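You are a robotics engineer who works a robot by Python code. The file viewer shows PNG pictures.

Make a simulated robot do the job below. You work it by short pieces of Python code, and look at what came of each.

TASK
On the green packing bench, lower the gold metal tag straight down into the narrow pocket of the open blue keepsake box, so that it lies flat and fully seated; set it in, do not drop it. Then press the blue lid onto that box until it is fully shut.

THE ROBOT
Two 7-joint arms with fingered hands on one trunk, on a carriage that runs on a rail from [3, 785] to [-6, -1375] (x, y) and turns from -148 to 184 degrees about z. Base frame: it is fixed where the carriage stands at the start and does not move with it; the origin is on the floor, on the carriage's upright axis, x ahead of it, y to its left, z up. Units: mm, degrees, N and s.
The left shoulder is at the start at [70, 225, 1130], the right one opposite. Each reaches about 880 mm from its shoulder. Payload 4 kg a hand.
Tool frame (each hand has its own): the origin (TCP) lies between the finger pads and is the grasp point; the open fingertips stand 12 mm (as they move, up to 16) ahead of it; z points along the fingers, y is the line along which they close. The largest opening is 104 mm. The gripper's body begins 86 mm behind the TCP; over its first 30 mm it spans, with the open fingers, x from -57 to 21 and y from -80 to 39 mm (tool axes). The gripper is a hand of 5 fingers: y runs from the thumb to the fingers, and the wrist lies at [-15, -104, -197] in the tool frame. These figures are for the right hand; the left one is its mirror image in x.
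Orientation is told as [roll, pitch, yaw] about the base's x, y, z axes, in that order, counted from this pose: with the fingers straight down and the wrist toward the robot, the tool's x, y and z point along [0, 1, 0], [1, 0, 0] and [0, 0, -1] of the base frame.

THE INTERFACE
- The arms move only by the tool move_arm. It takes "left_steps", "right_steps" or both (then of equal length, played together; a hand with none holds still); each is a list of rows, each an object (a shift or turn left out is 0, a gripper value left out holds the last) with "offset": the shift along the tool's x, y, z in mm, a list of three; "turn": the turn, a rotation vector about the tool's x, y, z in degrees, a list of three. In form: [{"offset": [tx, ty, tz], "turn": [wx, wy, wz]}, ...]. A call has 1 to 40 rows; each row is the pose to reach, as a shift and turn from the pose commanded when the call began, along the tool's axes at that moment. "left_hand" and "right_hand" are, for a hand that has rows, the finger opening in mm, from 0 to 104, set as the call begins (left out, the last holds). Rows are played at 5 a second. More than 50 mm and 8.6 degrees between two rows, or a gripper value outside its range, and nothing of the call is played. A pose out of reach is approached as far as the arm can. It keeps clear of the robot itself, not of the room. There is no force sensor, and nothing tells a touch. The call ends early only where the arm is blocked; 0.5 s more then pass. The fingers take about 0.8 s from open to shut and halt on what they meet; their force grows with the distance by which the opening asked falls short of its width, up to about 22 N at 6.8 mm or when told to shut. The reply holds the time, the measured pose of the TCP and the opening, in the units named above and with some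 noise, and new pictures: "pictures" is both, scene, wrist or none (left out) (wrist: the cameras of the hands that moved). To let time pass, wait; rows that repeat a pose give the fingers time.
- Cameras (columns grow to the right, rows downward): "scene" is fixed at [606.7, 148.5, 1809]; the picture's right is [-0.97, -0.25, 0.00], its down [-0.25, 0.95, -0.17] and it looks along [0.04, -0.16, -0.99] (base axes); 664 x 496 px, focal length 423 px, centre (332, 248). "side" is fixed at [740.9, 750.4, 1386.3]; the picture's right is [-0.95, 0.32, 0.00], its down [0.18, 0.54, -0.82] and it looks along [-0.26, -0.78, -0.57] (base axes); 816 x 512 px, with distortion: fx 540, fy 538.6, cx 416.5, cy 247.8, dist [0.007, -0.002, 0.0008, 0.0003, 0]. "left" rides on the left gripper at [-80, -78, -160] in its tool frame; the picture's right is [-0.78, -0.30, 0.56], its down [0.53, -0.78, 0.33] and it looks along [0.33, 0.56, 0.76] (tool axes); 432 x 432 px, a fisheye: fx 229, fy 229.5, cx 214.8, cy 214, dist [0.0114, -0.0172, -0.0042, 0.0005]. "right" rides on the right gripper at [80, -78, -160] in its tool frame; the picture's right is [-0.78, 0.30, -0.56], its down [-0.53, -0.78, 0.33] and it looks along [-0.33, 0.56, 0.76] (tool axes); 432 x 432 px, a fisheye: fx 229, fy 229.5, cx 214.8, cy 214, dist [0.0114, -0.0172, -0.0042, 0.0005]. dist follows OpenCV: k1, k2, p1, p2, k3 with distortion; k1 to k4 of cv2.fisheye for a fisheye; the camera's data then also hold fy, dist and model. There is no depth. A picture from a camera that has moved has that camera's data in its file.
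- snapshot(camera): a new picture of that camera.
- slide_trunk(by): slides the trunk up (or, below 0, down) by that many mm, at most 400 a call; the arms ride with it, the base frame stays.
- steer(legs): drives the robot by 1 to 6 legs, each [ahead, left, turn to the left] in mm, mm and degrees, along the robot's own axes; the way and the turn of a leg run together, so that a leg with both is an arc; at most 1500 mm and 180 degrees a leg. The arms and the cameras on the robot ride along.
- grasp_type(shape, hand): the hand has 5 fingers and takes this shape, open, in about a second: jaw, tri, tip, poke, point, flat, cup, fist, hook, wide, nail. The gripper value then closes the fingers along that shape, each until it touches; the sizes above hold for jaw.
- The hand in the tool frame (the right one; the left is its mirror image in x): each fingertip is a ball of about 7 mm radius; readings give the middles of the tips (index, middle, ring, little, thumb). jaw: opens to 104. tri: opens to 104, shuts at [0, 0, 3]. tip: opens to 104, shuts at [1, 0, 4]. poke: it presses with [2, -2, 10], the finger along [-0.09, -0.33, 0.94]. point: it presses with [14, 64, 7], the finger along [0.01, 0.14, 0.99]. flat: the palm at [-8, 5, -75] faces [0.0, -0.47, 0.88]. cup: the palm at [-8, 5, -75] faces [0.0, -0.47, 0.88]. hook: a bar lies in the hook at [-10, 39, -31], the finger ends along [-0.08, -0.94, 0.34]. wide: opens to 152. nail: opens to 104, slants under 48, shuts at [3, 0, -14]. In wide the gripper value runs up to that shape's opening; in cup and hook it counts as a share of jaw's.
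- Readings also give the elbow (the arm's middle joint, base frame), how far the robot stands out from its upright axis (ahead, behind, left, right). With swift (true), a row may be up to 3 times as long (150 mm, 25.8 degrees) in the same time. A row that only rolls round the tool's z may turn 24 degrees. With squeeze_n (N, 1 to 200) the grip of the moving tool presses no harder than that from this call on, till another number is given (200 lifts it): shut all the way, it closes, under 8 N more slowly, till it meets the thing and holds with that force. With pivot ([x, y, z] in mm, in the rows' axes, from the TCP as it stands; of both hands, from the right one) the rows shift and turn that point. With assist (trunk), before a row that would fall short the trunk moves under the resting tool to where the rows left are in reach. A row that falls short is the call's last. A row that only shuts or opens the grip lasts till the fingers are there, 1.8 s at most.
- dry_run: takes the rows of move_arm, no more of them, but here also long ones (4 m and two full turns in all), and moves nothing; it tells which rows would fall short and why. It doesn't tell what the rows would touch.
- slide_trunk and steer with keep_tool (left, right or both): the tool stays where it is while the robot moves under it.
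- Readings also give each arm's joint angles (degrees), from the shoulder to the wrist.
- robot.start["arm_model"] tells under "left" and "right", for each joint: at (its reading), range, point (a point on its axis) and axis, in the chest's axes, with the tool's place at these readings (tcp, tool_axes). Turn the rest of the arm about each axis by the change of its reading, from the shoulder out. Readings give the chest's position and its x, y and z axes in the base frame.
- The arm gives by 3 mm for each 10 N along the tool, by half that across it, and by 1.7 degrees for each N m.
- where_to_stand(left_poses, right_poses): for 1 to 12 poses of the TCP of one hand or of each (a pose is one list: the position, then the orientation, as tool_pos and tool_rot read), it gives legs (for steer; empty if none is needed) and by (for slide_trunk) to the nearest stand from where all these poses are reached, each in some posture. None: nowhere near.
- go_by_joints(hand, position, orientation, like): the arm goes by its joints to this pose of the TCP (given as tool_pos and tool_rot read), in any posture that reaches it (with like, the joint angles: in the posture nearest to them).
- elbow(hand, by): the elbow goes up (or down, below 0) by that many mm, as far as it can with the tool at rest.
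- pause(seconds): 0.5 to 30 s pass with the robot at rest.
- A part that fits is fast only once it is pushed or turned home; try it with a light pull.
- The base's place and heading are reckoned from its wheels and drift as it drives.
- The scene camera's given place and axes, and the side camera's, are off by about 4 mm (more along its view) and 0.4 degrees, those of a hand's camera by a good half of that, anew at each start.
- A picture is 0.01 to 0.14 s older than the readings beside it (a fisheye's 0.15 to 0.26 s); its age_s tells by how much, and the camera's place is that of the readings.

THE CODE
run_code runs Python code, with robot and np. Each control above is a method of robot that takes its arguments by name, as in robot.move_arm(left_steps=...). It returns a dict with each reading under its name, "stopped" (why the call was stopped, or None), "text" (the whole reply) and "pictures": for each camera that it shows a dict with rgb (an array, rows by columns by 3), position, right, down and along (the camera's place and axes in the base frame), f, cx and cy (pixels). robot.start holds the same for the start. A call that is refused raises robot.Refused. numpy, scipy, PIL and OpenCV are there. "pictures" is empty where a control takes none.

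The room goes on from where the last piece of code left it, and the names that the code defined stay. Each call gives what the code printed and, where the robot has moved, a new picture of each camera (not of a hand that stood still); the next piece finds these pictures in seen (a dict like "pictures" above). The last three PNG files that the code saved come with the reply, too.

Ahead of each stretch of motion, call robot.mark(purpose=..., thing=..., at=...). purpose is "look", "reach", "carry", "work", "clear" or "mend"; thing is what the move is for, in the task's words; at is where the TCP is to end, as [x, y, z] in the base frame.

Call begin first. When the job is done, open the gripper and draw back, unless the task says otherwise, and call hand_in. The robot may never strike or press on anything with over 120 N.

Request:
begin()

```text
The code runs in /workdir/runs/start0.
time_s: 0.0
left_tool_pos: [590.0, 210.3, 1012.6]
left_tool_rot: [0.0, 0.0, 0.0]
left_width: 103.7
left_shape: jaw
left_fingertips: [[-5.9, 58.0, 2.9], [11.5, 59.1, 4.7], [28.1, 60.4, -0.7], [43.5, 57.0, -19.0], [0.4, -58.9, 2.2]]
left_joint angles: [64.0, 38.8, -40.0, 107.6, 47.3, -101.5, 42.9]
left_elbow: [323.2, 429.4, 1024.5]
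right_tool_pos: [493.3, -311.9, 1103.4]
right_tool_rot: [0.0, 0.0, 0.0]
right_width: 103.6
right_shape: jaw
right_fingertips: [[6.1, 58.1, 2.9], [-10.8, 59.1, 4.0], [-27.5, 58.4, 0.5], [-43.3, 57.0, -18.9], [-0.2, -58.8, 1.8]]
right_joint angles: [-8.9, 124.8, 22.5, 117.9, 100.1, -54.6, 45.1]
right_elbow: [116.8, -497.0, 1326.1]
trunk travel left (down, up): [-625.0, 315.0]
robot x, y, heading: [-2.3, 0.2, 0.0]
stands out: [665.0, 228.0, 1005.0, 1596.0]
chest position: [0.3, 0.5, 1130.1]
chest axes: [[1.0, 0.0, 0.0], [0.0, 1.0, 0.0], [0.0, 0.0, 1.0]]
at 0 s; pictures: scene, right, left, side
```

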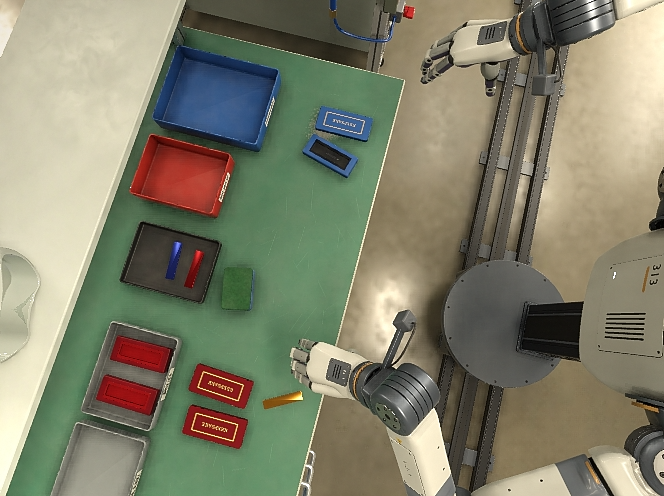

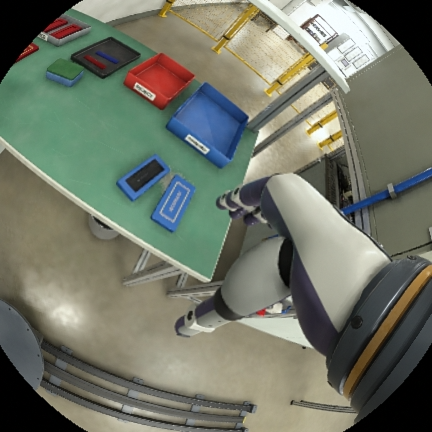

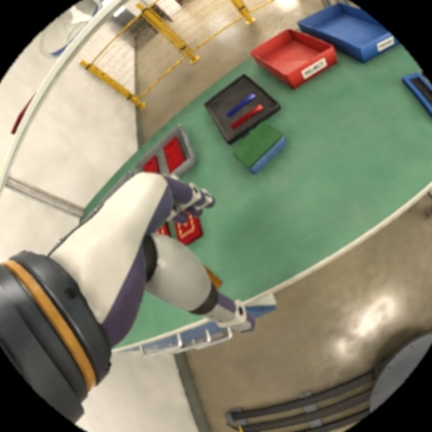

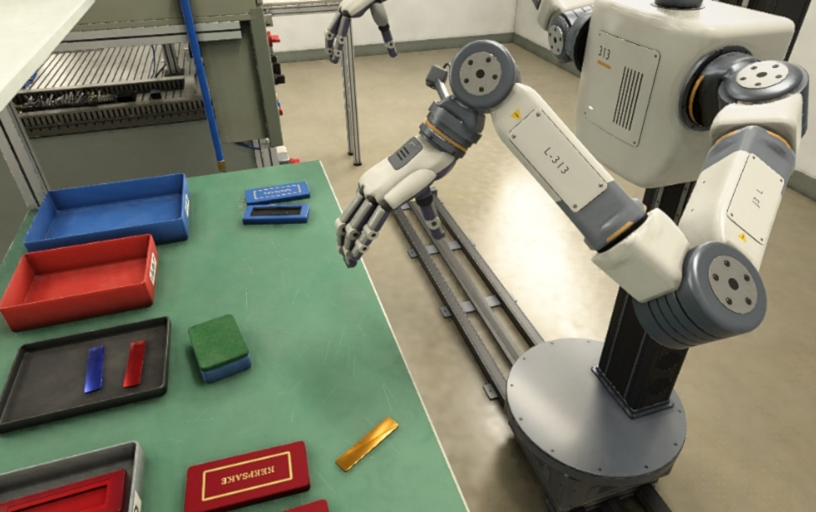

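```python
import numpy as np, cv2, json
from PIL import Image
S=robot.start
print(S.keys())
for k,v in S['pictures'].items():
    print(k,{a:(b if a!='rgb' else b.shape) for a,b in v.items()})
print(S['arm_model'])
def crop(img,x0,y0,x1,y1,s,name):
    c=img[y0:y1,x0:x1]
    c=cv2.resize(c,None,fx=s,fy=s,interpolation=cv2.INTER_CUBIC)
    Image.fromarray(c).save(name)
P=S['pictures']
crop(P['scene']['rgb'],290,95,390,190,10,'a.png')
crop(P['side']['rgb'],230,170,330,240,10,'b.png')
crop(P['right']['rgb'],105,140,215,245,9,'c.png')
```

```text
dict_keys(['stopped', 'text', 'time_s', 'left_tool_pos', 'left_tool_rot', 'left_width', 'left_shape', 'left_fingertips', 'left_joint angles', 'left_elbow', 'right_tool_pos', 'right_tool_rot', 'right_width', 'right_shape', 'right_fingertips', 'right_joint angles', 'right_elbow', 'trunk travel left (down, up)', 'robot x, y, heading', 'stands out', 'chest position', 'chest axes', 'pictures', 'arm_model'])
scene {'position': array([ 606.7,  148.5, 1809. ]), 'right': array([-0.968 , -0.2509,  0.    ]), 'down': array([-0.2473,  0.9542, -0.1683]), 'along': array([ 0.0422, -0.1629, -0.9857]), 'f': 423.0, 'cx': 332.0, 'cy': 248.0, 'age_s': 0.068, 'rgb': (496, 664, 3)}
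right {'position': array([ 415.8, -232.2, 1262.7]), 'right': array([ 0.2972, -0.7767,  0.5553]), 'down': array([-0.7773, -0.5346, -0.3317]), 'along': array([ 0.5545, -0.3332, -0.7626]), 'f': 229.0, 'cx': 214.8, 'cy': 214.0, 'fy': 229.5, 'dist': array([ 0.0114, -0.0172, -0.0042,  0.0005]), 'model': 'fisheye', 'age_s': 0.184, 'rgb': (432, 432, 3)}
left {'position': array([ 509.9,  128.4, 1172.5]), 'right': array([-0.2964, -0.777 , -0.5554]), 'down': array([-0.7771,  0.5343, -0.3328]), 'along': array([ 0.5553,  0.3329, -0.7621]), 'f': 229.0, 'cx': 214.8, 'cy': 214.0, 'fy': 229.5, 'dist': array([ 0.0114, -0.0172, -0.0042,  0.0005]), 'model': 'fisheye', 'age_s': 0.229, 'rgb': (432, 432, 3)}
side {'position': array([ 740.9,  750.4, 1386.3]), 'right': array([-0.9484,  0.3172,  0.    ]), 'down': array([ 0.1795,  0.5368, -0.8244]), 'along': array([-0.2615, -0.7818, -0.5661]), 'f': 540.0, 'cx': 416.5, 'cy': 247.8, 'fy': 538.6, 'dist': array([ 0.007 , -0.002 ,  0.0008,  0.0003,  0.    ]), 'model': 'radial', 'age_s': 0.107, 'rgb': (512, 816, 3)}
{'left': {'at': [64.05, 38.82, -39.97, 107.61, 47.31, -101.55, 42.88], 'range': [[-66.0, 170.0], [-23.0, 147.0], [-147.0, 147.0], [2.0, 144.0], [-164.0, 164.0], [-115.0, 115.0], [-172.0, 172.0]], 'point': [[70.0, 155.0, 0.0], [70.0, 225.0, 0.0], [141.4, 288.9, -34.8], [322.1, 428.1, -105.7], [386.0, 368.8, -48.4], [484.6, 223.7, 80.4], [517.7, 223.7, 36.5]], 'axis': [[0.0, -1.0, 0.0], [0.4376, 0.0, 0.8992], [-0.7005, -0.6269, 0.3409], [0.1509, -0.5971, -0.7879], [-0.4529, 0.6667, -0.592], [-0.5435, -0.7328, -0.4095], [-0.6018, 0.0001, 0.7987]], 'slides': [False, False, False, False, False, False, False], 'tcp': [589.0, 208.7, -116.9], 'tool_axes': [[0.0, 1.0, -0.0001], [1.0, 0.0, 0.0], [0.0, -0.0001, -1.0]]}, 'right': {'at': [-8.93, 124.77,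 22.51, 117.92, 100.06, -54.59, 45.09], 'range': [[-66.0, 170.0], [-23.0, 147.0], [-147.0, 147.0], [2.0, 144.0], [-164.0, 164.0], [-115.0, 115.0], [-172.0, 172.0]], 'point': [[70.0, -155.0, 0.0], [70.0, -225.0, 0.0], [79.0, -308.8, 57.5], [119.3, -499.9, 194.9], [212.6, -453.3, 194.5], [388.5, -327.6, 169.3], [421.6, -327.6, 125.4]], 'axis': [[0.0, -1.0, 0.0], [-0.9879, 0.0, 0.1552], [0.0885, -0.8214, 0.5634], [-0.2604, 0.5268, 0.8091], [0.8081, 0.5775, -0.116], [0.5657, -0.7061, 0.4259], [0.602, 0.0007, -0.7985]], 'slides': [False, False, False, False, False, False, False], 'tcp': [492.9, -312.5, -27.9], 'tool_axes': [[-0.0003, 1.0, 0.0006], [1.0, 0.0003, 0.0002], [0.0002, 0.0006, -1.0]]}}
at 0 s; pictures: a.png, b.png, c.png
```

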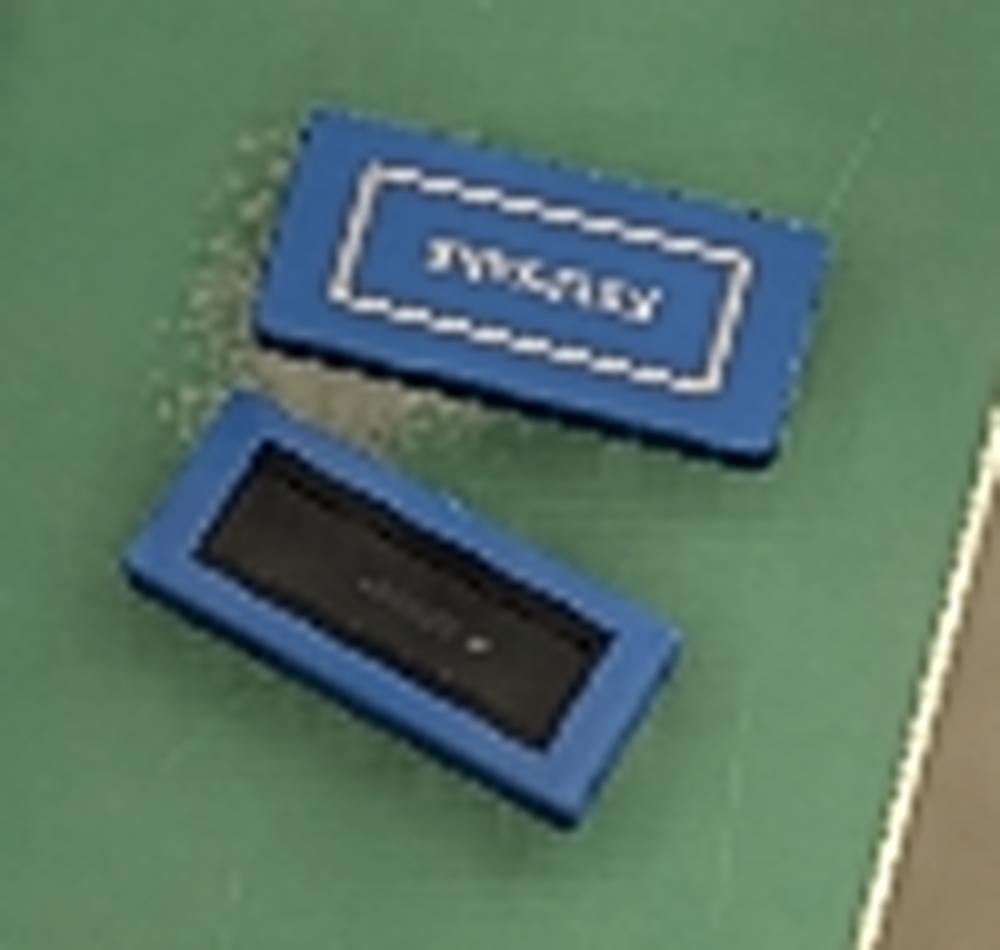

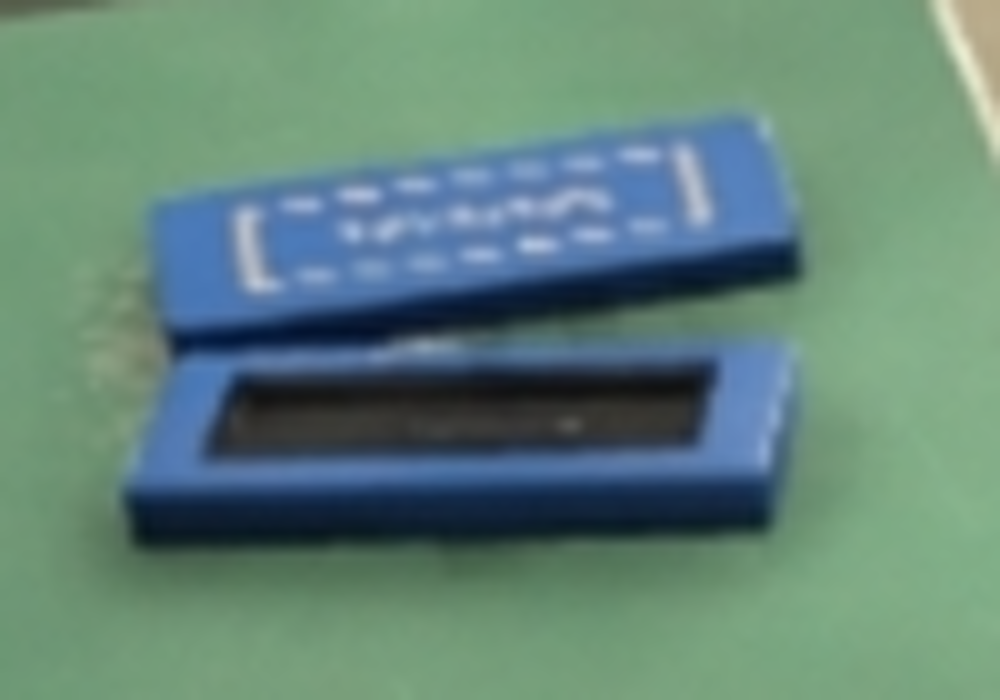

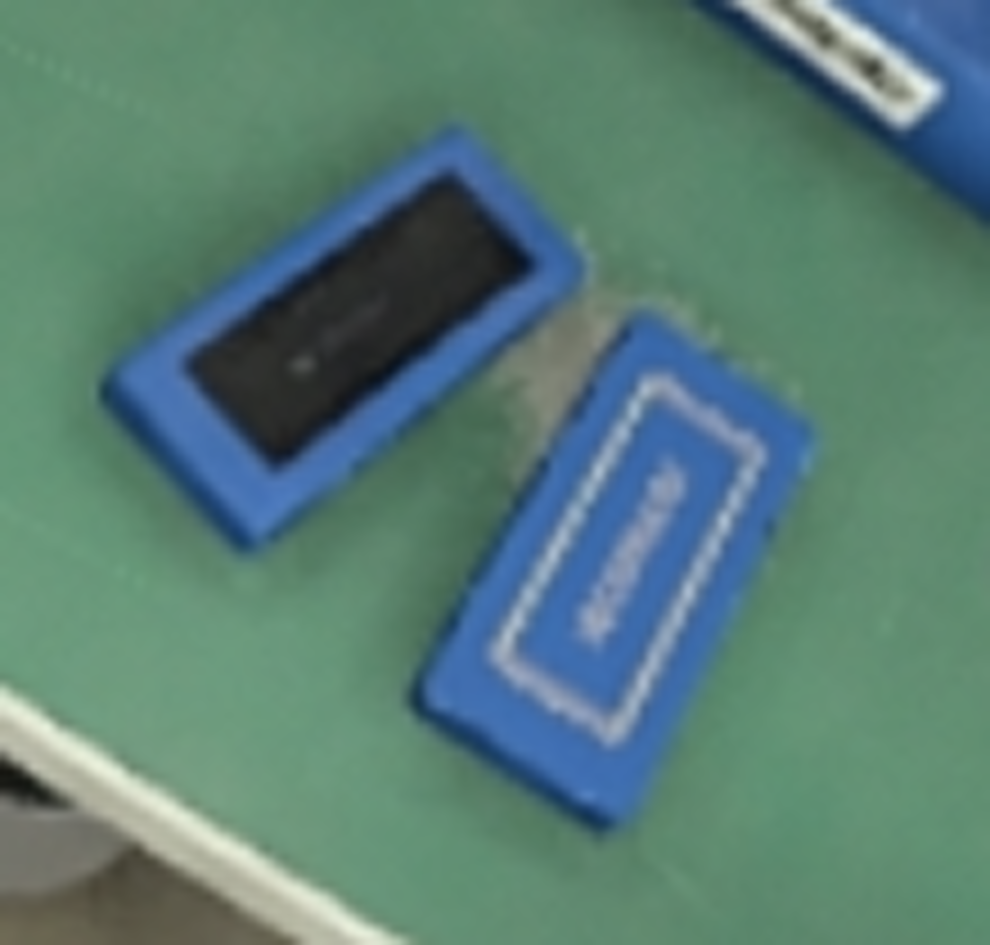

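```python
crop(P['scene']['rgb'],250,375,320,420,14,'a.png')
crop(P['side']['rgb'],325,405,410,480,12,'b.png')
crop(P['side']['rgb'],0,300,340,512,3,'c.png')
```

```text
at 0 s; pictures: a.png, b.png, c.png
```

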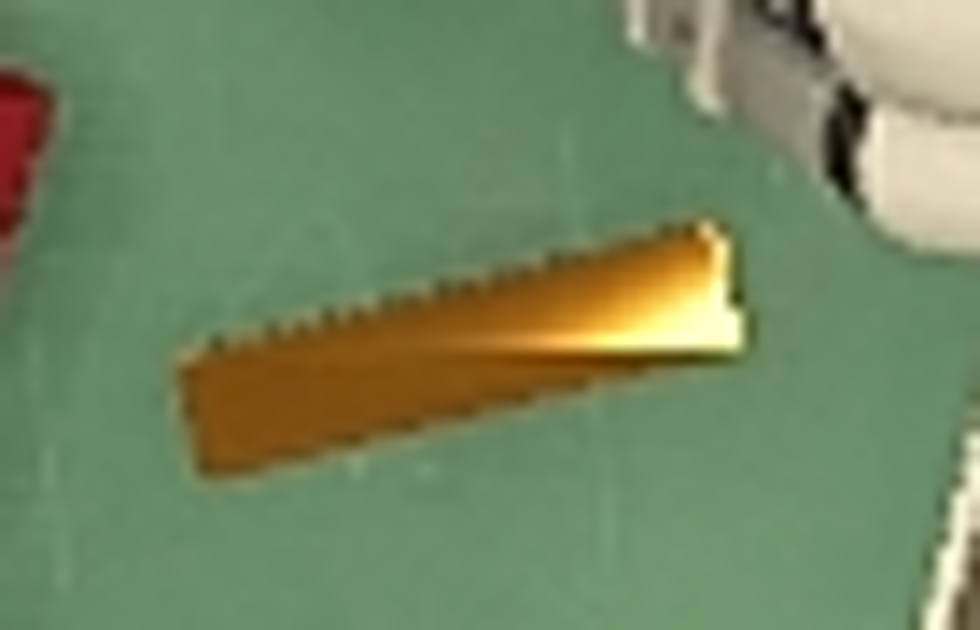

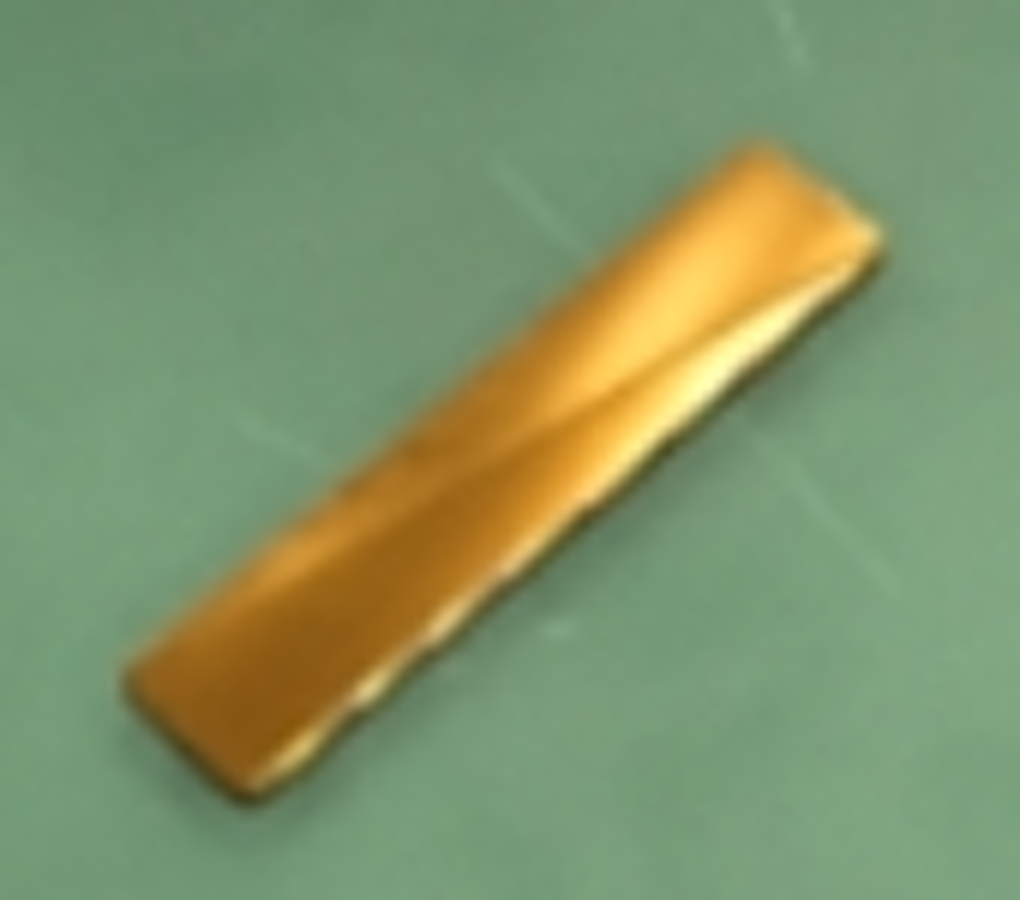

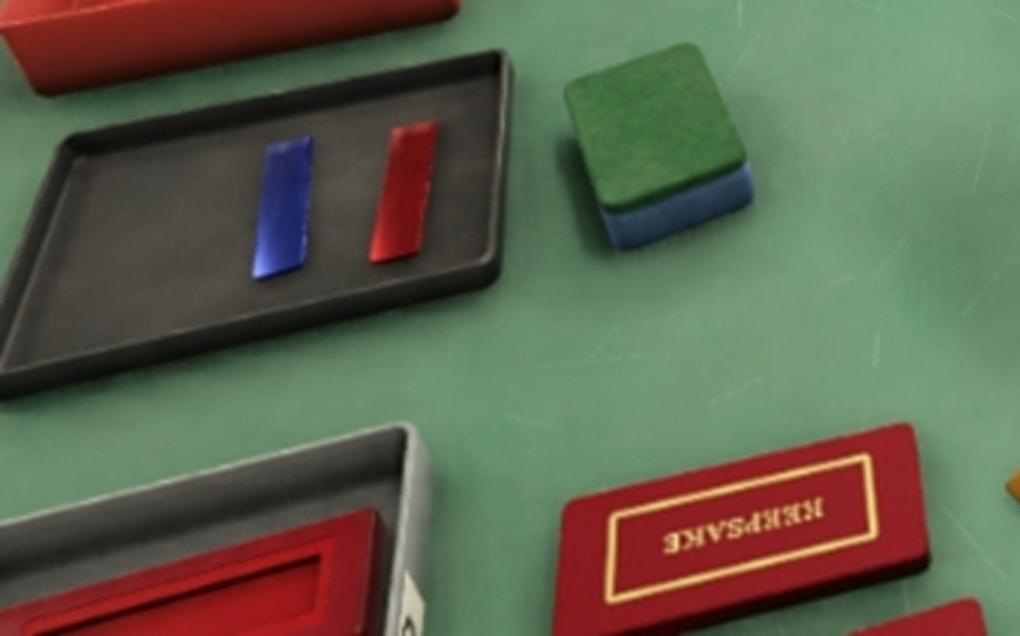

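```python
from scipy.spatial.transform import Rotation as Rot
from scipy.optimize import least_squares
def camR(c):
    M=np.array([c['right'],c['down'],c['along']],float)
    u,s,vt=np.linalg.svd(M); return u@vt
def proj(c,X):
    X=np.atleast_2d(np.array(X,float)); q=(X-c['position'])@camR(c).T
    fx=c['f']; fy=c.get('fy',fx); m=c.get('model')
    if m=='fisheye':
        r=np.hypot(q[:,0],q[:,1]); th=np.arctan2(r,q[:,2]); k=c['dist']
        td=th*(1+k[0]*th**2+k[1]*th**4+k[2]*th**6+k[3]*th**8)
        x=td*q[:,0]/np.maximum(r,1e-9); y=td*q[:,1]/np.maximum(r,1e-9)
    else:
        x=q[:,0]/q[:,2]; y=q[:,1]/q[:,2]
        if m=='radial':
            k1,k2,p1,p2,k3=c['dist']; r2=x*x+y*y; d=1+k1*r2+k2*r2**2+k3*r2**3
            x,y=x*d+2*p1*x*y+p2*(r2+2*x*x), y*d+p1*(r2+2*y*y)+2*p2*x*y
    return np.stack([c['cx']+fx*x,c['cy']+fy*y],1)
def ray(c,uv):
    fx=c['f']; fy=c.get('fy',fx); m=c.get('model')
    x=(uv[0]-c['cx'])/fx; y=(uv[1]-c['cy'])/fy
    if m=='fisheye':
        td=np.hypot(x,y); k=c['dist']; th=td
        for i in range(30): th=td/(1+k[0]*th**2+k[1]*th**4+k[2]*th**6+k[3]*th**8)
        d=np.array([np.sin(th)*x/td,np.sin(th)*y/td,np.cos(th)])
    else:
        if m=='radial':
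            k1,k2,p1,p2,k3=c['dist']; x0,y0=x,y
            for i in range(20):
                r2=x*x+y*y; dd=1+k1*r2+k2*r2**2
                x,y=(x0-2*p1*x*y-p2*(r2+2*x*x))/dd,(y0-p1*(r2+2*y*y)-2*p2*x*y)/dd
        d=np.array([x,y,1.]); d/=np.linalg.norm(d)
    return camR(c).T@d
def onz(c,uv,z):
    d=ray(c,uv); p=np.array(c['position'],float); return p+d*(z-p[2])/d[2]
def tri(obs):
    A=np.zeros((3,3)); b=np.zeros(3)
    for c,uv in obs:
        d=ray(c,uv); M=np.eye(3)-np.outer(d,d); A+=M; b+=M@c['position']
    X=np.linalg.solve(A,b)
    return X,[np.round(proj(c,X)[0]-uv,1).tolist() for c,uv in obs]
np.set_printoptions(precision=1,suppress=True,linewidth=150)
def cp(x0,y0,s,pts): return [np.array([x0+p[0]/s,y0+p[1]/s]) for p in pts]
sc,sd,rc,lc=P['scene'],P['side'],P['right'],P['left']
# tag
ts=cp(250,375,14,[(175,360),(712,220),(748,348),(207,485)])
td=cp(325,405,12,[(120,680),(762,135),(888,238),(250,795)])
for a,b in zip(ts,td): print('tag',*tri([(sc,a),(sd,b)]))
# pocket
ps=cp(290,95,10,[(265,437),(620,633),(548,752),(192,555)])
pd=cp(230,170,10,[(235,375),(720,360),(697,445),(205,460)])
pr=cp(105,140,9,[(535,265),(275,470),(185,367),(452,168)])
for a,b,c in zip(ps,pd,pr): print('pocket',*tri([(sc,a),(sd,b),(rc,c)]))
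ps=cp(290,95,10,[(240,388),(688,632),(575,818),(120,562)])
pd=cp(230,170,10,[(180,355),(800,340),(772,478),(122,490)])
pr=cp(105,140,9,[(590,262),(250,545),(108,375),(455,122)])
for a,b,c in zip(ps,pd,pr): print('box',*tri([(sc,a),(sd,b),(rc,c)]))
ps=cp(290,95,10,[(372,168),(750,260),(715,390),(335,295)])
pd=cp(230,170,10,[(243,213),(683,150),(703,220),(255,287)])
pr=cp(105,140,9,[(763,452),(615,738),(497,657),(655,378)])
for a,b,c in zip(ps,pd,pr): print('lidframe',*tri([(sc,a),(sd,b),(rc,c)]))
ps=cp(290,95,10,[(315,105),(835,232),(775,452),(250,325)])
pd=cp(230,170,10,[(150,203),(762,112),(798,238),(165,330)])
pr=cp(105,140,9,[(822,430),(620,825),(418,692),(642,305)])
for a,b,c in zip(ps,pd,pr): print('lid',*tri([(sc,a),(sd,b),(rc,c)]))
```

```text
tag [711.7 359.1 820.3] [[0.3, 0.2], [-0.7, 0.1]]
tag [634.4 317.  820.5] [[0.3, 0.2], [-0.7, 0.1]]
tag [624.6 334.2 820.9] [[-0.1, -0.0], [0.1, -0.0]]
tag [701.9 375.9 821. ] [[0.1, 0.1], [-0.3, 0.0]]
pocket [ 753.2 -262.   831.7] [[-0.4, 1.8], [-0.1, -0.7], [1.2, 0.6]]
pocket [ 657.8 -234.9  832.8] [[-0.8, 1.5], [0.3, -0.8], [1.1, 0.8]]
pocket [ 667.4 -202.4  832.5] [[-0.7, 1.1], [0.3, -0.7], [0.7, 0.6]]
pocket [ 762.3 -228.4  832.6] [[-0.2, 1.5], [-0.5, -0.9], [0.8, 0.7]]
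box [ 763.1 -273.2  832.3] [[-0.6, 1.4], [-0.1, -0.8], [0.8, 0.8]]
box [ 640.7 -239.9  830.8] [[-0.3, 1.7], [0.4, -0.5], [1.7, 0.3]]
box [ 655.7 -188.4  830.3] [[-0.2, 1.3], [-0.1, -0.6], [0.9, 0.5]]
box [ 778.3 -222.4  831.5] [[0.0, 1.7], [-0.2, -0.6], [1.2, 0.4]]
lidframe [ 746.7 -339.9  828.2] [[-0.4, 1.3], [-0.4, -0.8], [0.5, 0.8]]
lidframe [ 650.8 -339.5  827.2] [[-0.8, 1.5], [0.3, -0.6], [1.1, 0.7]]
lidframe [ 651.2 -303.9  828.2] [[-0.9, 1.3], [0.5, -0.7], [1.0, 0.7]]
lidframe [ 746.8 -304.6  828.5] [[-0.4, 1.4], [-0.3, -0.7], [0.7, 0.7]]
lid [ 765.2 -352.5  827.5] [[-0.6, 1.4], [-0.3, -0.9], [0.6, 0.9]]
lid [ 631.6 -350.7  828. ] [[-0.8, 1.9], [0.3, -0.6], [1.6, 0.7]]
lid [ 632.9 -291.9  827. ] [[-0.9, 1.6], [0.5, -0.7], [1.3, 0.7]]
lid [ 765.4 -291.9  828. ] [[-0.5, 1.4], [0.0, -0.6], [0.9, 0.6]]
at 0 s; pictures: none, as the robot has not moved
```

```python
def avg(cam,n=8):
    L=[robot.snapshot(camera=cam)['pictures'][cam] for i in range(n)]
    c=dict(L[0]); c['rgbf']=np.mean([l['rgb'].astype(np.float32) for l in L],0); c['rgb']=np.clip(c['rgbf']+.5,0,255).astype(np.uint8)
    for k in ['position','right','down','along']:
        c[k]=np.mean([l[k] for l in L],0)
    c['spread']=np.std([l['position'] for l in L],0)
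    return c
V0={k:avg(k,8) for k in ['scene','side','right','left']}
for k in V0: print(k,V0[k]['position'],V0[k]['spread'])
r=robot.snapshot(camera='left'); print(r.keys()); print(r['text'])
tagp=[668,346,810,0,0,-61.5]; pock=[710,-232,820,0,0,-105.6]; lidp=[698,-322,828,0,0,-90]
for nm,kw in [('tagL',dict(left_poses=[tagp])),('pockL',dict(left_poses=[pock,lidp])),('all',dict(left_poses=[tagp,pock])),('lidR',dict(right_poses=[[698,-322,828,0,0,90],[710,-232,835,0,0,74.4]])),('both',dict(left_poses=[pock],right_poses=[[698,-322,828,0,0,90],[710,-232,835,0,0,74.4]]))]:
    try: print(nm,robot.where_to_stand(**kw)['text'])
    except Exception as e: print(nm,e)
crop(V0['scene']['rgb'],70,310,320,470,4,'a.png')
crop(V0['side']['rgb'],170,430,340,512,6,'b.png')
crop(V0['side']['rgb'],230,170,330,240,10,'c.png')
```

```text
scene [ 606.7  148.5 1809. ] [0. 0. 0.]
side [ 740.9  750.4 1386.3] [0. 0. 0.]
right [ 415.8 -232.2 1262.7] [0. 0. 0.]
left [ 509.9  128.4 1172.5] [0. 0. 0.]
dict_keys(['stopped', 'text', 'taken', 'pictures'])
taken
tagL legs: [[0.6, 146.0, 0.0], [0.0, 0.0, -15.0]]
by: 0.0
pockL legs: [[-0.3, -79.0, 0.0], [0.0, 0.0, -60.0]]
by: -100.0
all legs: [[0.0, 0.0, -60.0]]
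by: -100.0
lidR legs: [[-0.6, -154.0, 0.0], [0.0, 0.0, 30.0]]
by: -100.0
both legs: None
by: None
at 0 s; pictures: scene, side, a.png, b.png, c.png
```

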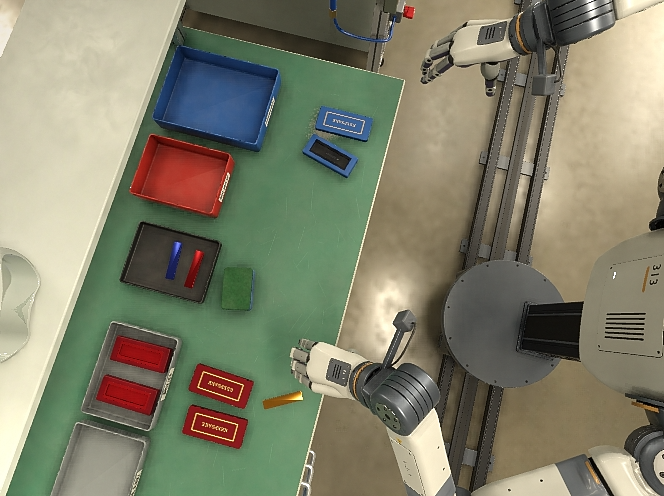

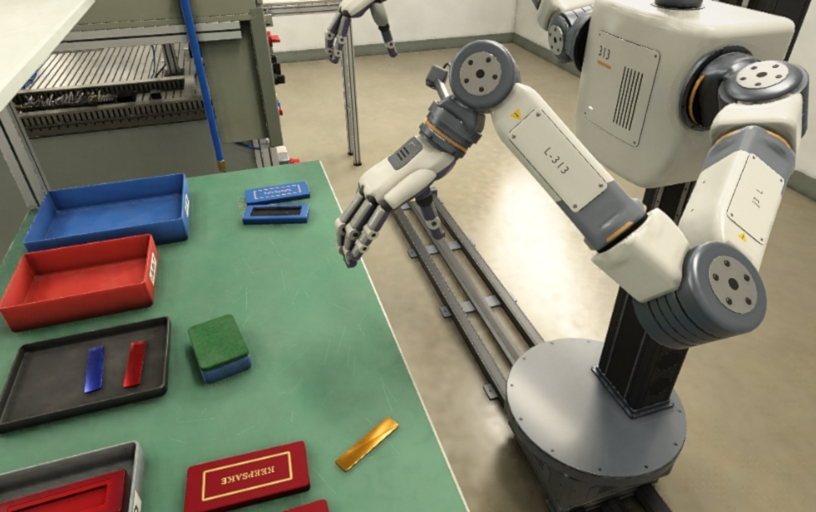

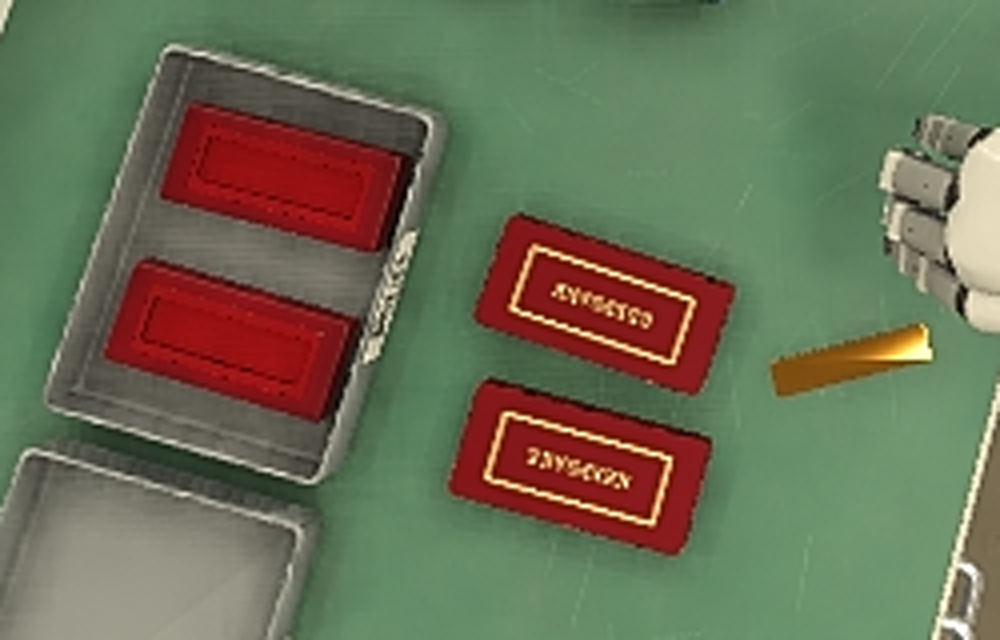

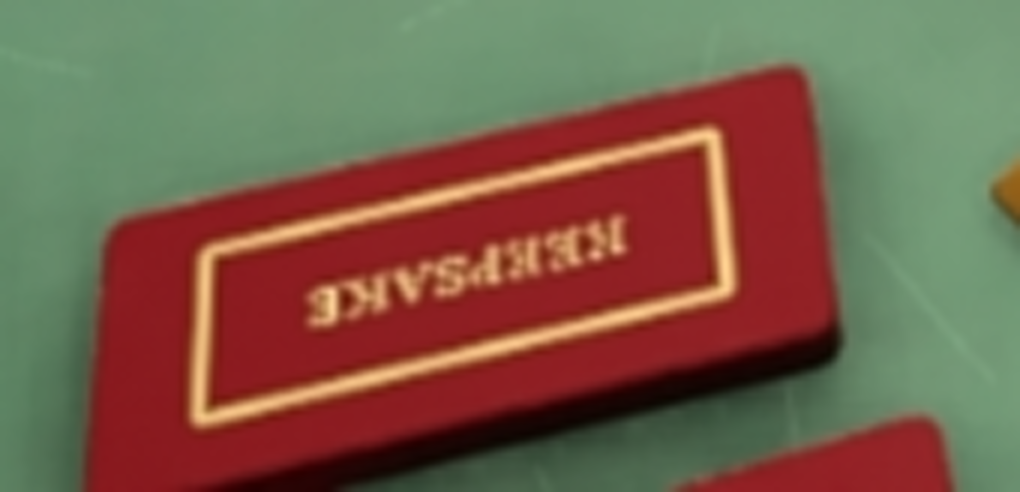

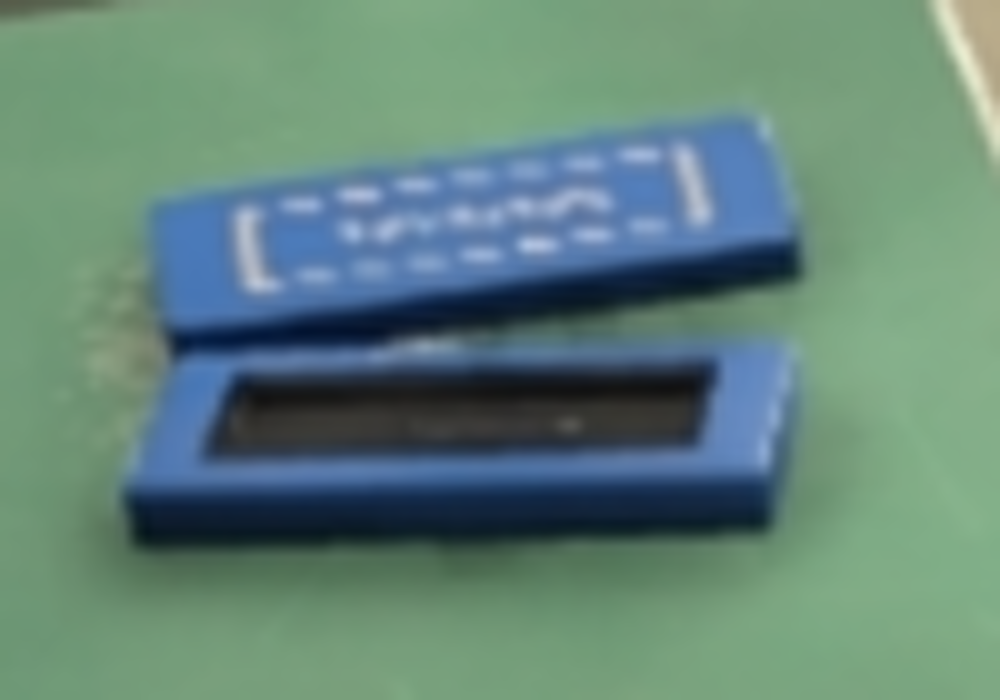

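```python
def cropg(c,x0,y0,x1,y1,s,name,g=0.5,hi=255):
    im=c['rgbf'] if 'rgbf' in c else c['rgb'].astype(np.float32)
    a=cv2.resize(im[y0:y1,x0:x1],None,fx=s,fy=s,interpolation=cv2.INTER_CUBIC)
    a=(np.clip(a/hi,0,1)**g*255).astype(np.uint8); Image.fromarray(a).save(name)
cropg(V0['side'],238,198,315,230,14,'a.png',0.7,110)
cropg(V0['right'],112,148,176,206,16,'b.png',0.7,110)
cropg(V0['side'],0,440,150,512,7,'c.png',0.7,220)
```

```text
at 0 s; pictures: a.png, b.png, c.png
```

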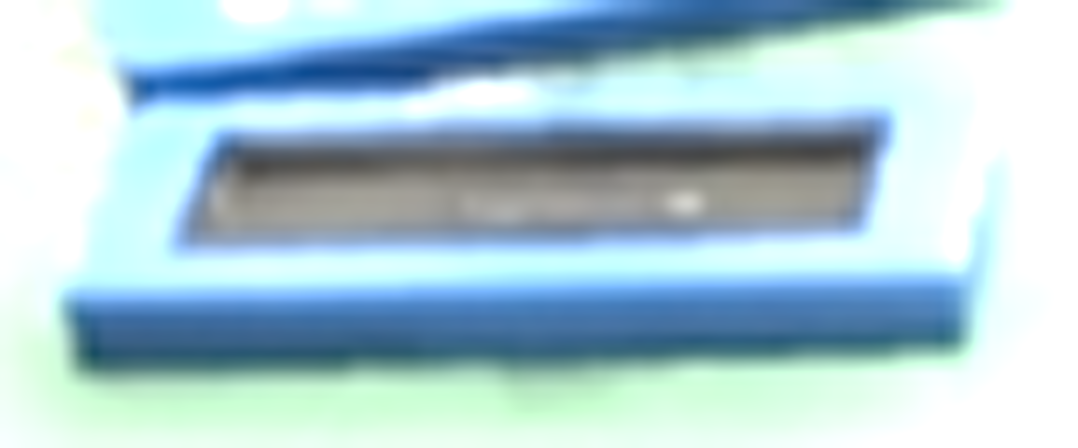

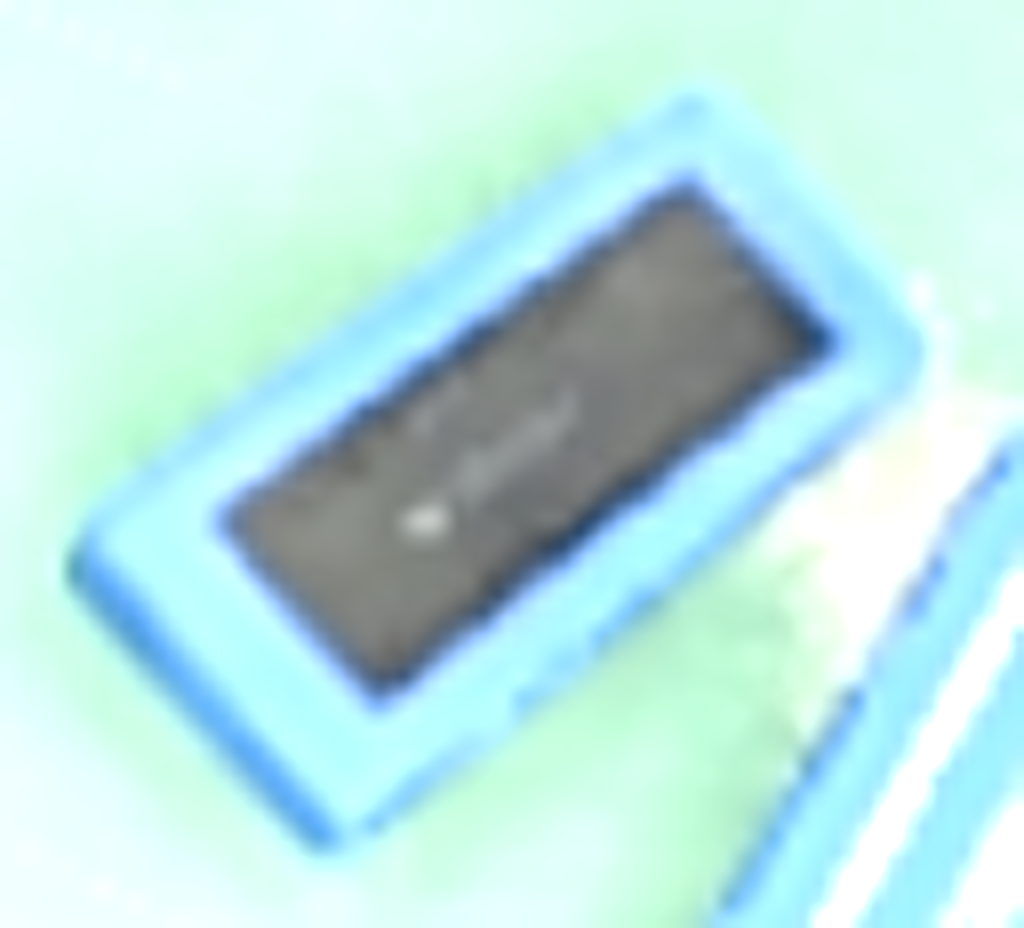

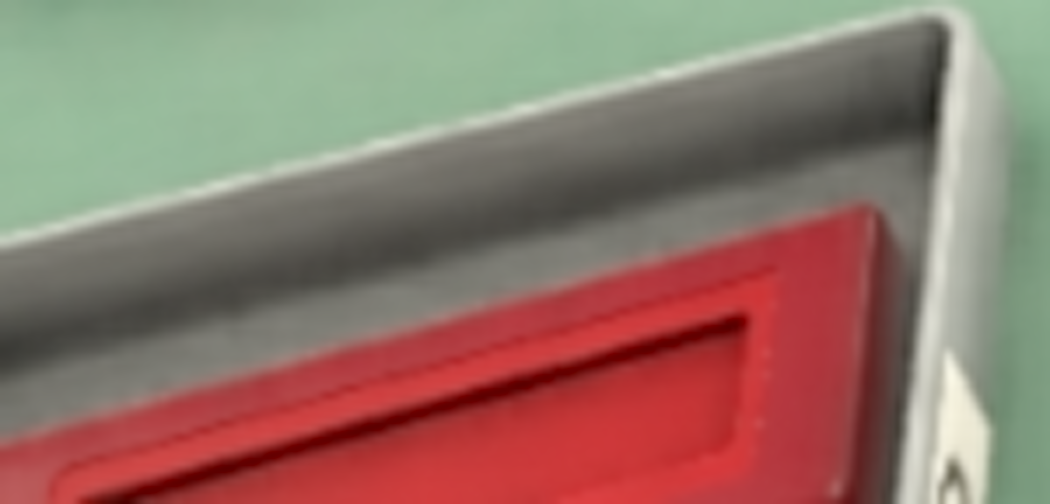

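```python
R0=np.array([[0,1,0],[1,0,0],[0,0,-1.]]).T
def RT(rpy): return Rot.from_euler('xyz',rpy,degrees=True).as_matrix()@R0
def rpy_of(R): return Rot.from_matrix(R@R0.T).as_euler('xyz',degrees=True)
def rows_from(p0,R_0,poses):
    out=[]
    for p,R in poses:
        out.append({'offset':(R_0.T@(np.array(p,float)-p0)).tolist(),'turn':Rot.from_matrix(R_0.T@R).as_rotvec(degrees=True).tolist()})
    return out
p0=np.array(S['left_tool_pos']); Rr=RT(S['left_tool_rot'])
for yaw in (-61.5,):
    rows=rows_from(p0,Rr,[([660,335,900],RT([0,0,yaw])),([668,346,805],RT([0,0,yaw]))])
    print(robot.dry_run(left_steps=rows)['text'])
AM=S['arm_model']
def fk(side,q):
    m=AM[side]; R=np.eye(3); t=np.zeros(3); pts=[]
    for i in range(7):
        a=np.array(m['axis'][i]); a/=np.linalg.norm(a); p=np.array(m['point'][i])
        pts.append(R@p+t)
        Ri=Rot.from_rotvec(a*np.radians(q[i]-m['at'][i])).as_matrix()
        t=t+R@(p-Ri@p); R=R@Ri
    return R@np.array(m['tcp'])+t, R@np.array(m['tool_axes']).T, pts
def ik(side,p,R,stand,q0,w=0.002):
    x,y,h,zc=stand; Rc=Rot.from_euler('z',h,degrees=True).as_matrix()
    pc=Rc.T@(np.array(p)-[x,y,zc]); Rcc=Rc.T@R
    rg=np.array(AM[side]['range']); mid=rg.mean(1); half=(rg[:,1]-rg[:,0])/2
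    def f(q):
        a,b,_=fk(side,q)
        return np.r_[a-pc,200*Rot.from_matrix(b@Rcc.T).as_rotvec(),0.5*((q-mid)/half)**3]
    s=least_squares(f,np.clip(q0,rg[:,0]+1,rg[:,1]-1),bounds=(rg[:,0],rg[:,1]))
    return s.x,np.linalg.norm(s.fun[:6]),np.min(np.minimum(s.x-rg[:,0],rg[:,1]-s.x))
qL=np.array(S['left_joint angles'])
for st in [(0,0,0,1130),(0,0,0,1080),(0,0,0,1030),(0,100,-15,1130),(0,150,-15,1130),(0,0,-15,1130)]:
    print(st,ik('left',[668,346,805],RT([0,0,-61.5]),st,qL))
for st in [(0,-80,-60,1030),(0,-80,-60,1130),(0,-200,-45,1130),(0,-300,-45,1130),(0,-200,-60,1130),(0,-300,-30,1130),(0,-400,-30,1130)]:
    print(st,ik('left',[710,-232,815],RT([0,0,-105.6]),st,qL),ik('left',[698,-322,825],RT([0,0,-90]),st,qL))
```

```text
every row is in reach
left fingertips at the last pose, as now bent (base frame): [[689.0, 291.0, 802.0], [705.0, 298.0, 801.0], [720.0, 305.0, 805.0], [732.0, 315.0, 824.0], [639.0, 396.0, 803.0]]
(0, 0, 0, 1130) (array([ 61. ,  40.5, -50.1,  49.5,  94. , -72.8, -65.4]), np.float64(0.00031014339882397875), np.float64(42.20752595782858))
(0, 0, 0, 1080) (array([ 66.5,  43.5, -54.7,  53.3,  97.3, -74.8, -61.1]), np.float64(0.00033177112273331404), np.float64(40.17198558808914))
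(0, 0, 0, 1030) (array([ 72.7,  45.3, -58.9,  55.2, 100.2, -77.3, -57.7]), np.float64(0.00037818440070088675), np.float64(37.71523340384499))
(0, 100, -15, 1130) (array([ 41.1,  60. , -38.6,  77.1,  92.7, -63.6, -46.1]), np.float64(0.00017765620391691785), np.float64(51.38893597029109))
(0, 150, -15, 1130) (array([ 45.1,  57.5, -44.5,  80.4,  89.2, -61. , -38.7]), np.float64(0.0001474815255766579), np.float64(54.034032840877686))
(0, 0, -15, 1130) (array([ 36.8,  63. , -29.7,  65.7,  98.3, -70.3, -61.4]), np.float64(0.00026559947020959797), np.float64(44.6514412419035))
(0, -80, -60, 1030) (array([ 22. ,  79.8, -13.3,  79.3, 109.1, -75.2, -56. ]), np.float64(0.00036549466951226286), np.float64(39.76991616768815)) (array([ 51. ,  74.9, -42. ,  83.5,  96.4, -65.6, -28.7]), np.float64(0.00020460947305299694), np.float64(49.39427012453811))
(0, -80, -60, 1130) (array([ 12. ,  70.2,  -7.6,  75.5, 102.2, -70.7, -62.3]), np.float64(0.0002747007382069468), np.float64(44.32427081056919)) (array([ 30.2,  67.4, -26.8,  80.4,  89.7, -60. , -34. ]), np.float64(0.00014348597354156263), np.float64(55.013869470188546))
(0, -200, -45, 1130) (array([ 36.6,  66.8, -33.7,  71.8, 105.4, -74.6, -70.3]), np.float64(0.00035893619321261845), np.float64(40.39619015333726)) (array([ 43. ,  62.2, -40.3,  80.1,  93. , -63.3, -41.9]), np.float64(0.00017621031072069323), np.float64(51.67995910309773))
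(0, -300, -45, 1130) (array([ 12.9,  73.4, -11.5,  71.5, 110.4, -78.5, -80. ]), np.float64(0.0004458435767015926), np.float64(36.49741154496893)) (array([ 18.2,  70.2, -16. ,  84.3,  98.9, -65.9, -50.8]), np.float64(0.00021826998109779325), np.float64(49.05365266763202))
(0, -200, -60, 1130) (array([ 67.6,  96.9, -92.3,  78.7, 138.8, -56.9, -85.6]), np.float64(0.0011686463564511106), np.float64(25.211160708943737)) (array([ 48.1,  93.1, -69.1,  88.8, 123.6, -41.6, -52.8]), np.float64(0.0007955710636110898), np.float64(40.42382804931505))
(0, -300, -30, 1130) (array([ 57.4,  55.5, -53.9,  60.2, 106.9, -80.4, -80.1]), np.float64(0.0004921421277693732), np.float64(34.622390036194645)) (array([ 55.4,  51.8, -51.6,  72.5,  95.7, -68.2, -51.7]), np.float64(0.00022659321222548404), np.float64(46.75555161799949))
(0, -400, -30, 1130) (array([ 53.4,  63.3, -51.1,  56.5, 111.2, -85.1, -90.4]), np.float64(0.0006674304353681307), np.float64(29.926976550410302)) (array([ 46.6,  61.8, -43.2,  74.1, 101.6, -71.4, -61. ]), np.float64(0.0002919950881162275), np.float64(43.56121404139549))
at 0 s; pictures: scene, side
```

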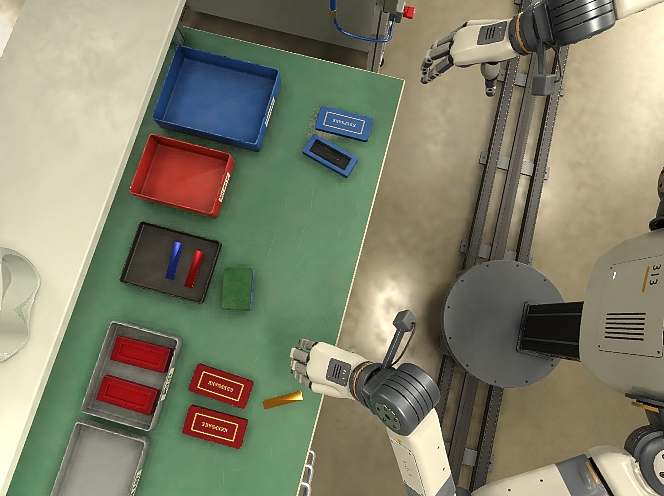

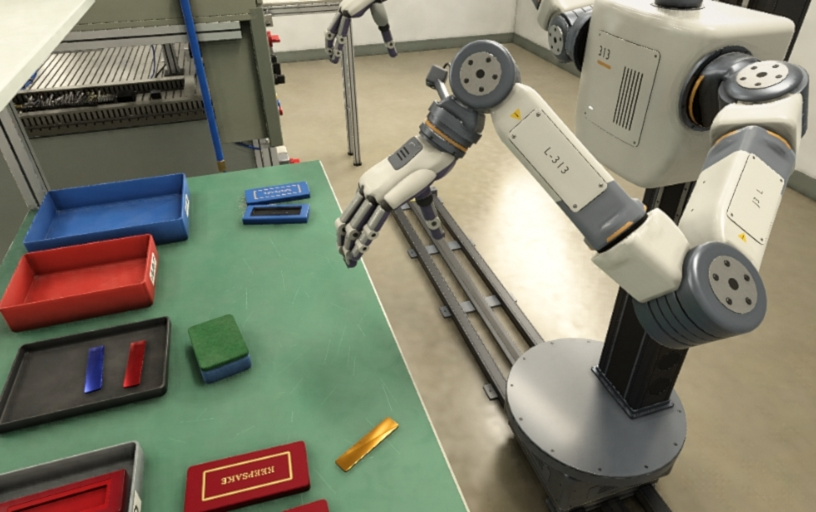

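```python
robot.mark(purpose='reach',thing='gold metal tag',at=[668,346,808])
r=robot.grasp_type(shape='nail',hand='left'); print(r['text'])
V1={k:avg(k,6) for k in ['side','left']}
cropg(V1['left'],120,140,300,360,5,'a.png',0.8,255)
cropg(V1['side'],320,150,470,290,7,'b.png',0.8,255)
```

```text
time_s: 0.9
left_tool_pos: [589.9, 210.3, 1012.6]
left_tool_rot: [0.0, 0.0, 0.0]
left_width: 103.4
left_shape: nail
left_fingertips: [[0.5, 57.4, 3.3], [8.9, -4.6, -41.7], [25.3, -8.3, -49.0], [35.8, -9.0, -54.4], [0.4, -58.9, 2.2]]
left_joint angles: [64.0, 38.8, -40.0, 107.6, 47.3, -101.6, 42.9]
left_elbow: [323.2, 429.4, 1024.5]
right_tool_pos: [493.2, -311.9, 1103.4]
right_tool_rot: [0.0, 0.0, 0.0]
right_width: 103.6
right_shape: jaw
right_fingertips: [[6.1, 58.1, 2.9], [-10.8, 59.1, 4.0], [-27.5, 58.4, 0.5], [-43.3, 57.0, -18.9], [-0.2, -58.8, 1.8]]
right_joint angles: [-8.9, 124.8, 22.5, 117.9, 100.1, -54.6, 45.1]
right_elbow: [116.8, -497.0, 1326.1]
trunk travel left (down, up): [-625.0, 315.0]
robot x, y, heading: [-2.3, 0.2, 0.0]
stands out: [656.0, 228.0, 1005.0, 1596.0]
chest position: [0.3, 0.5, 1130.1]
chest axes: [[1.0, 0.0, 0.0], [0.0, 1.0, 0.0], [0.0, 0.0, 1.0]]
at 1 s; pictures: scene, side, a.png, b.png
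```

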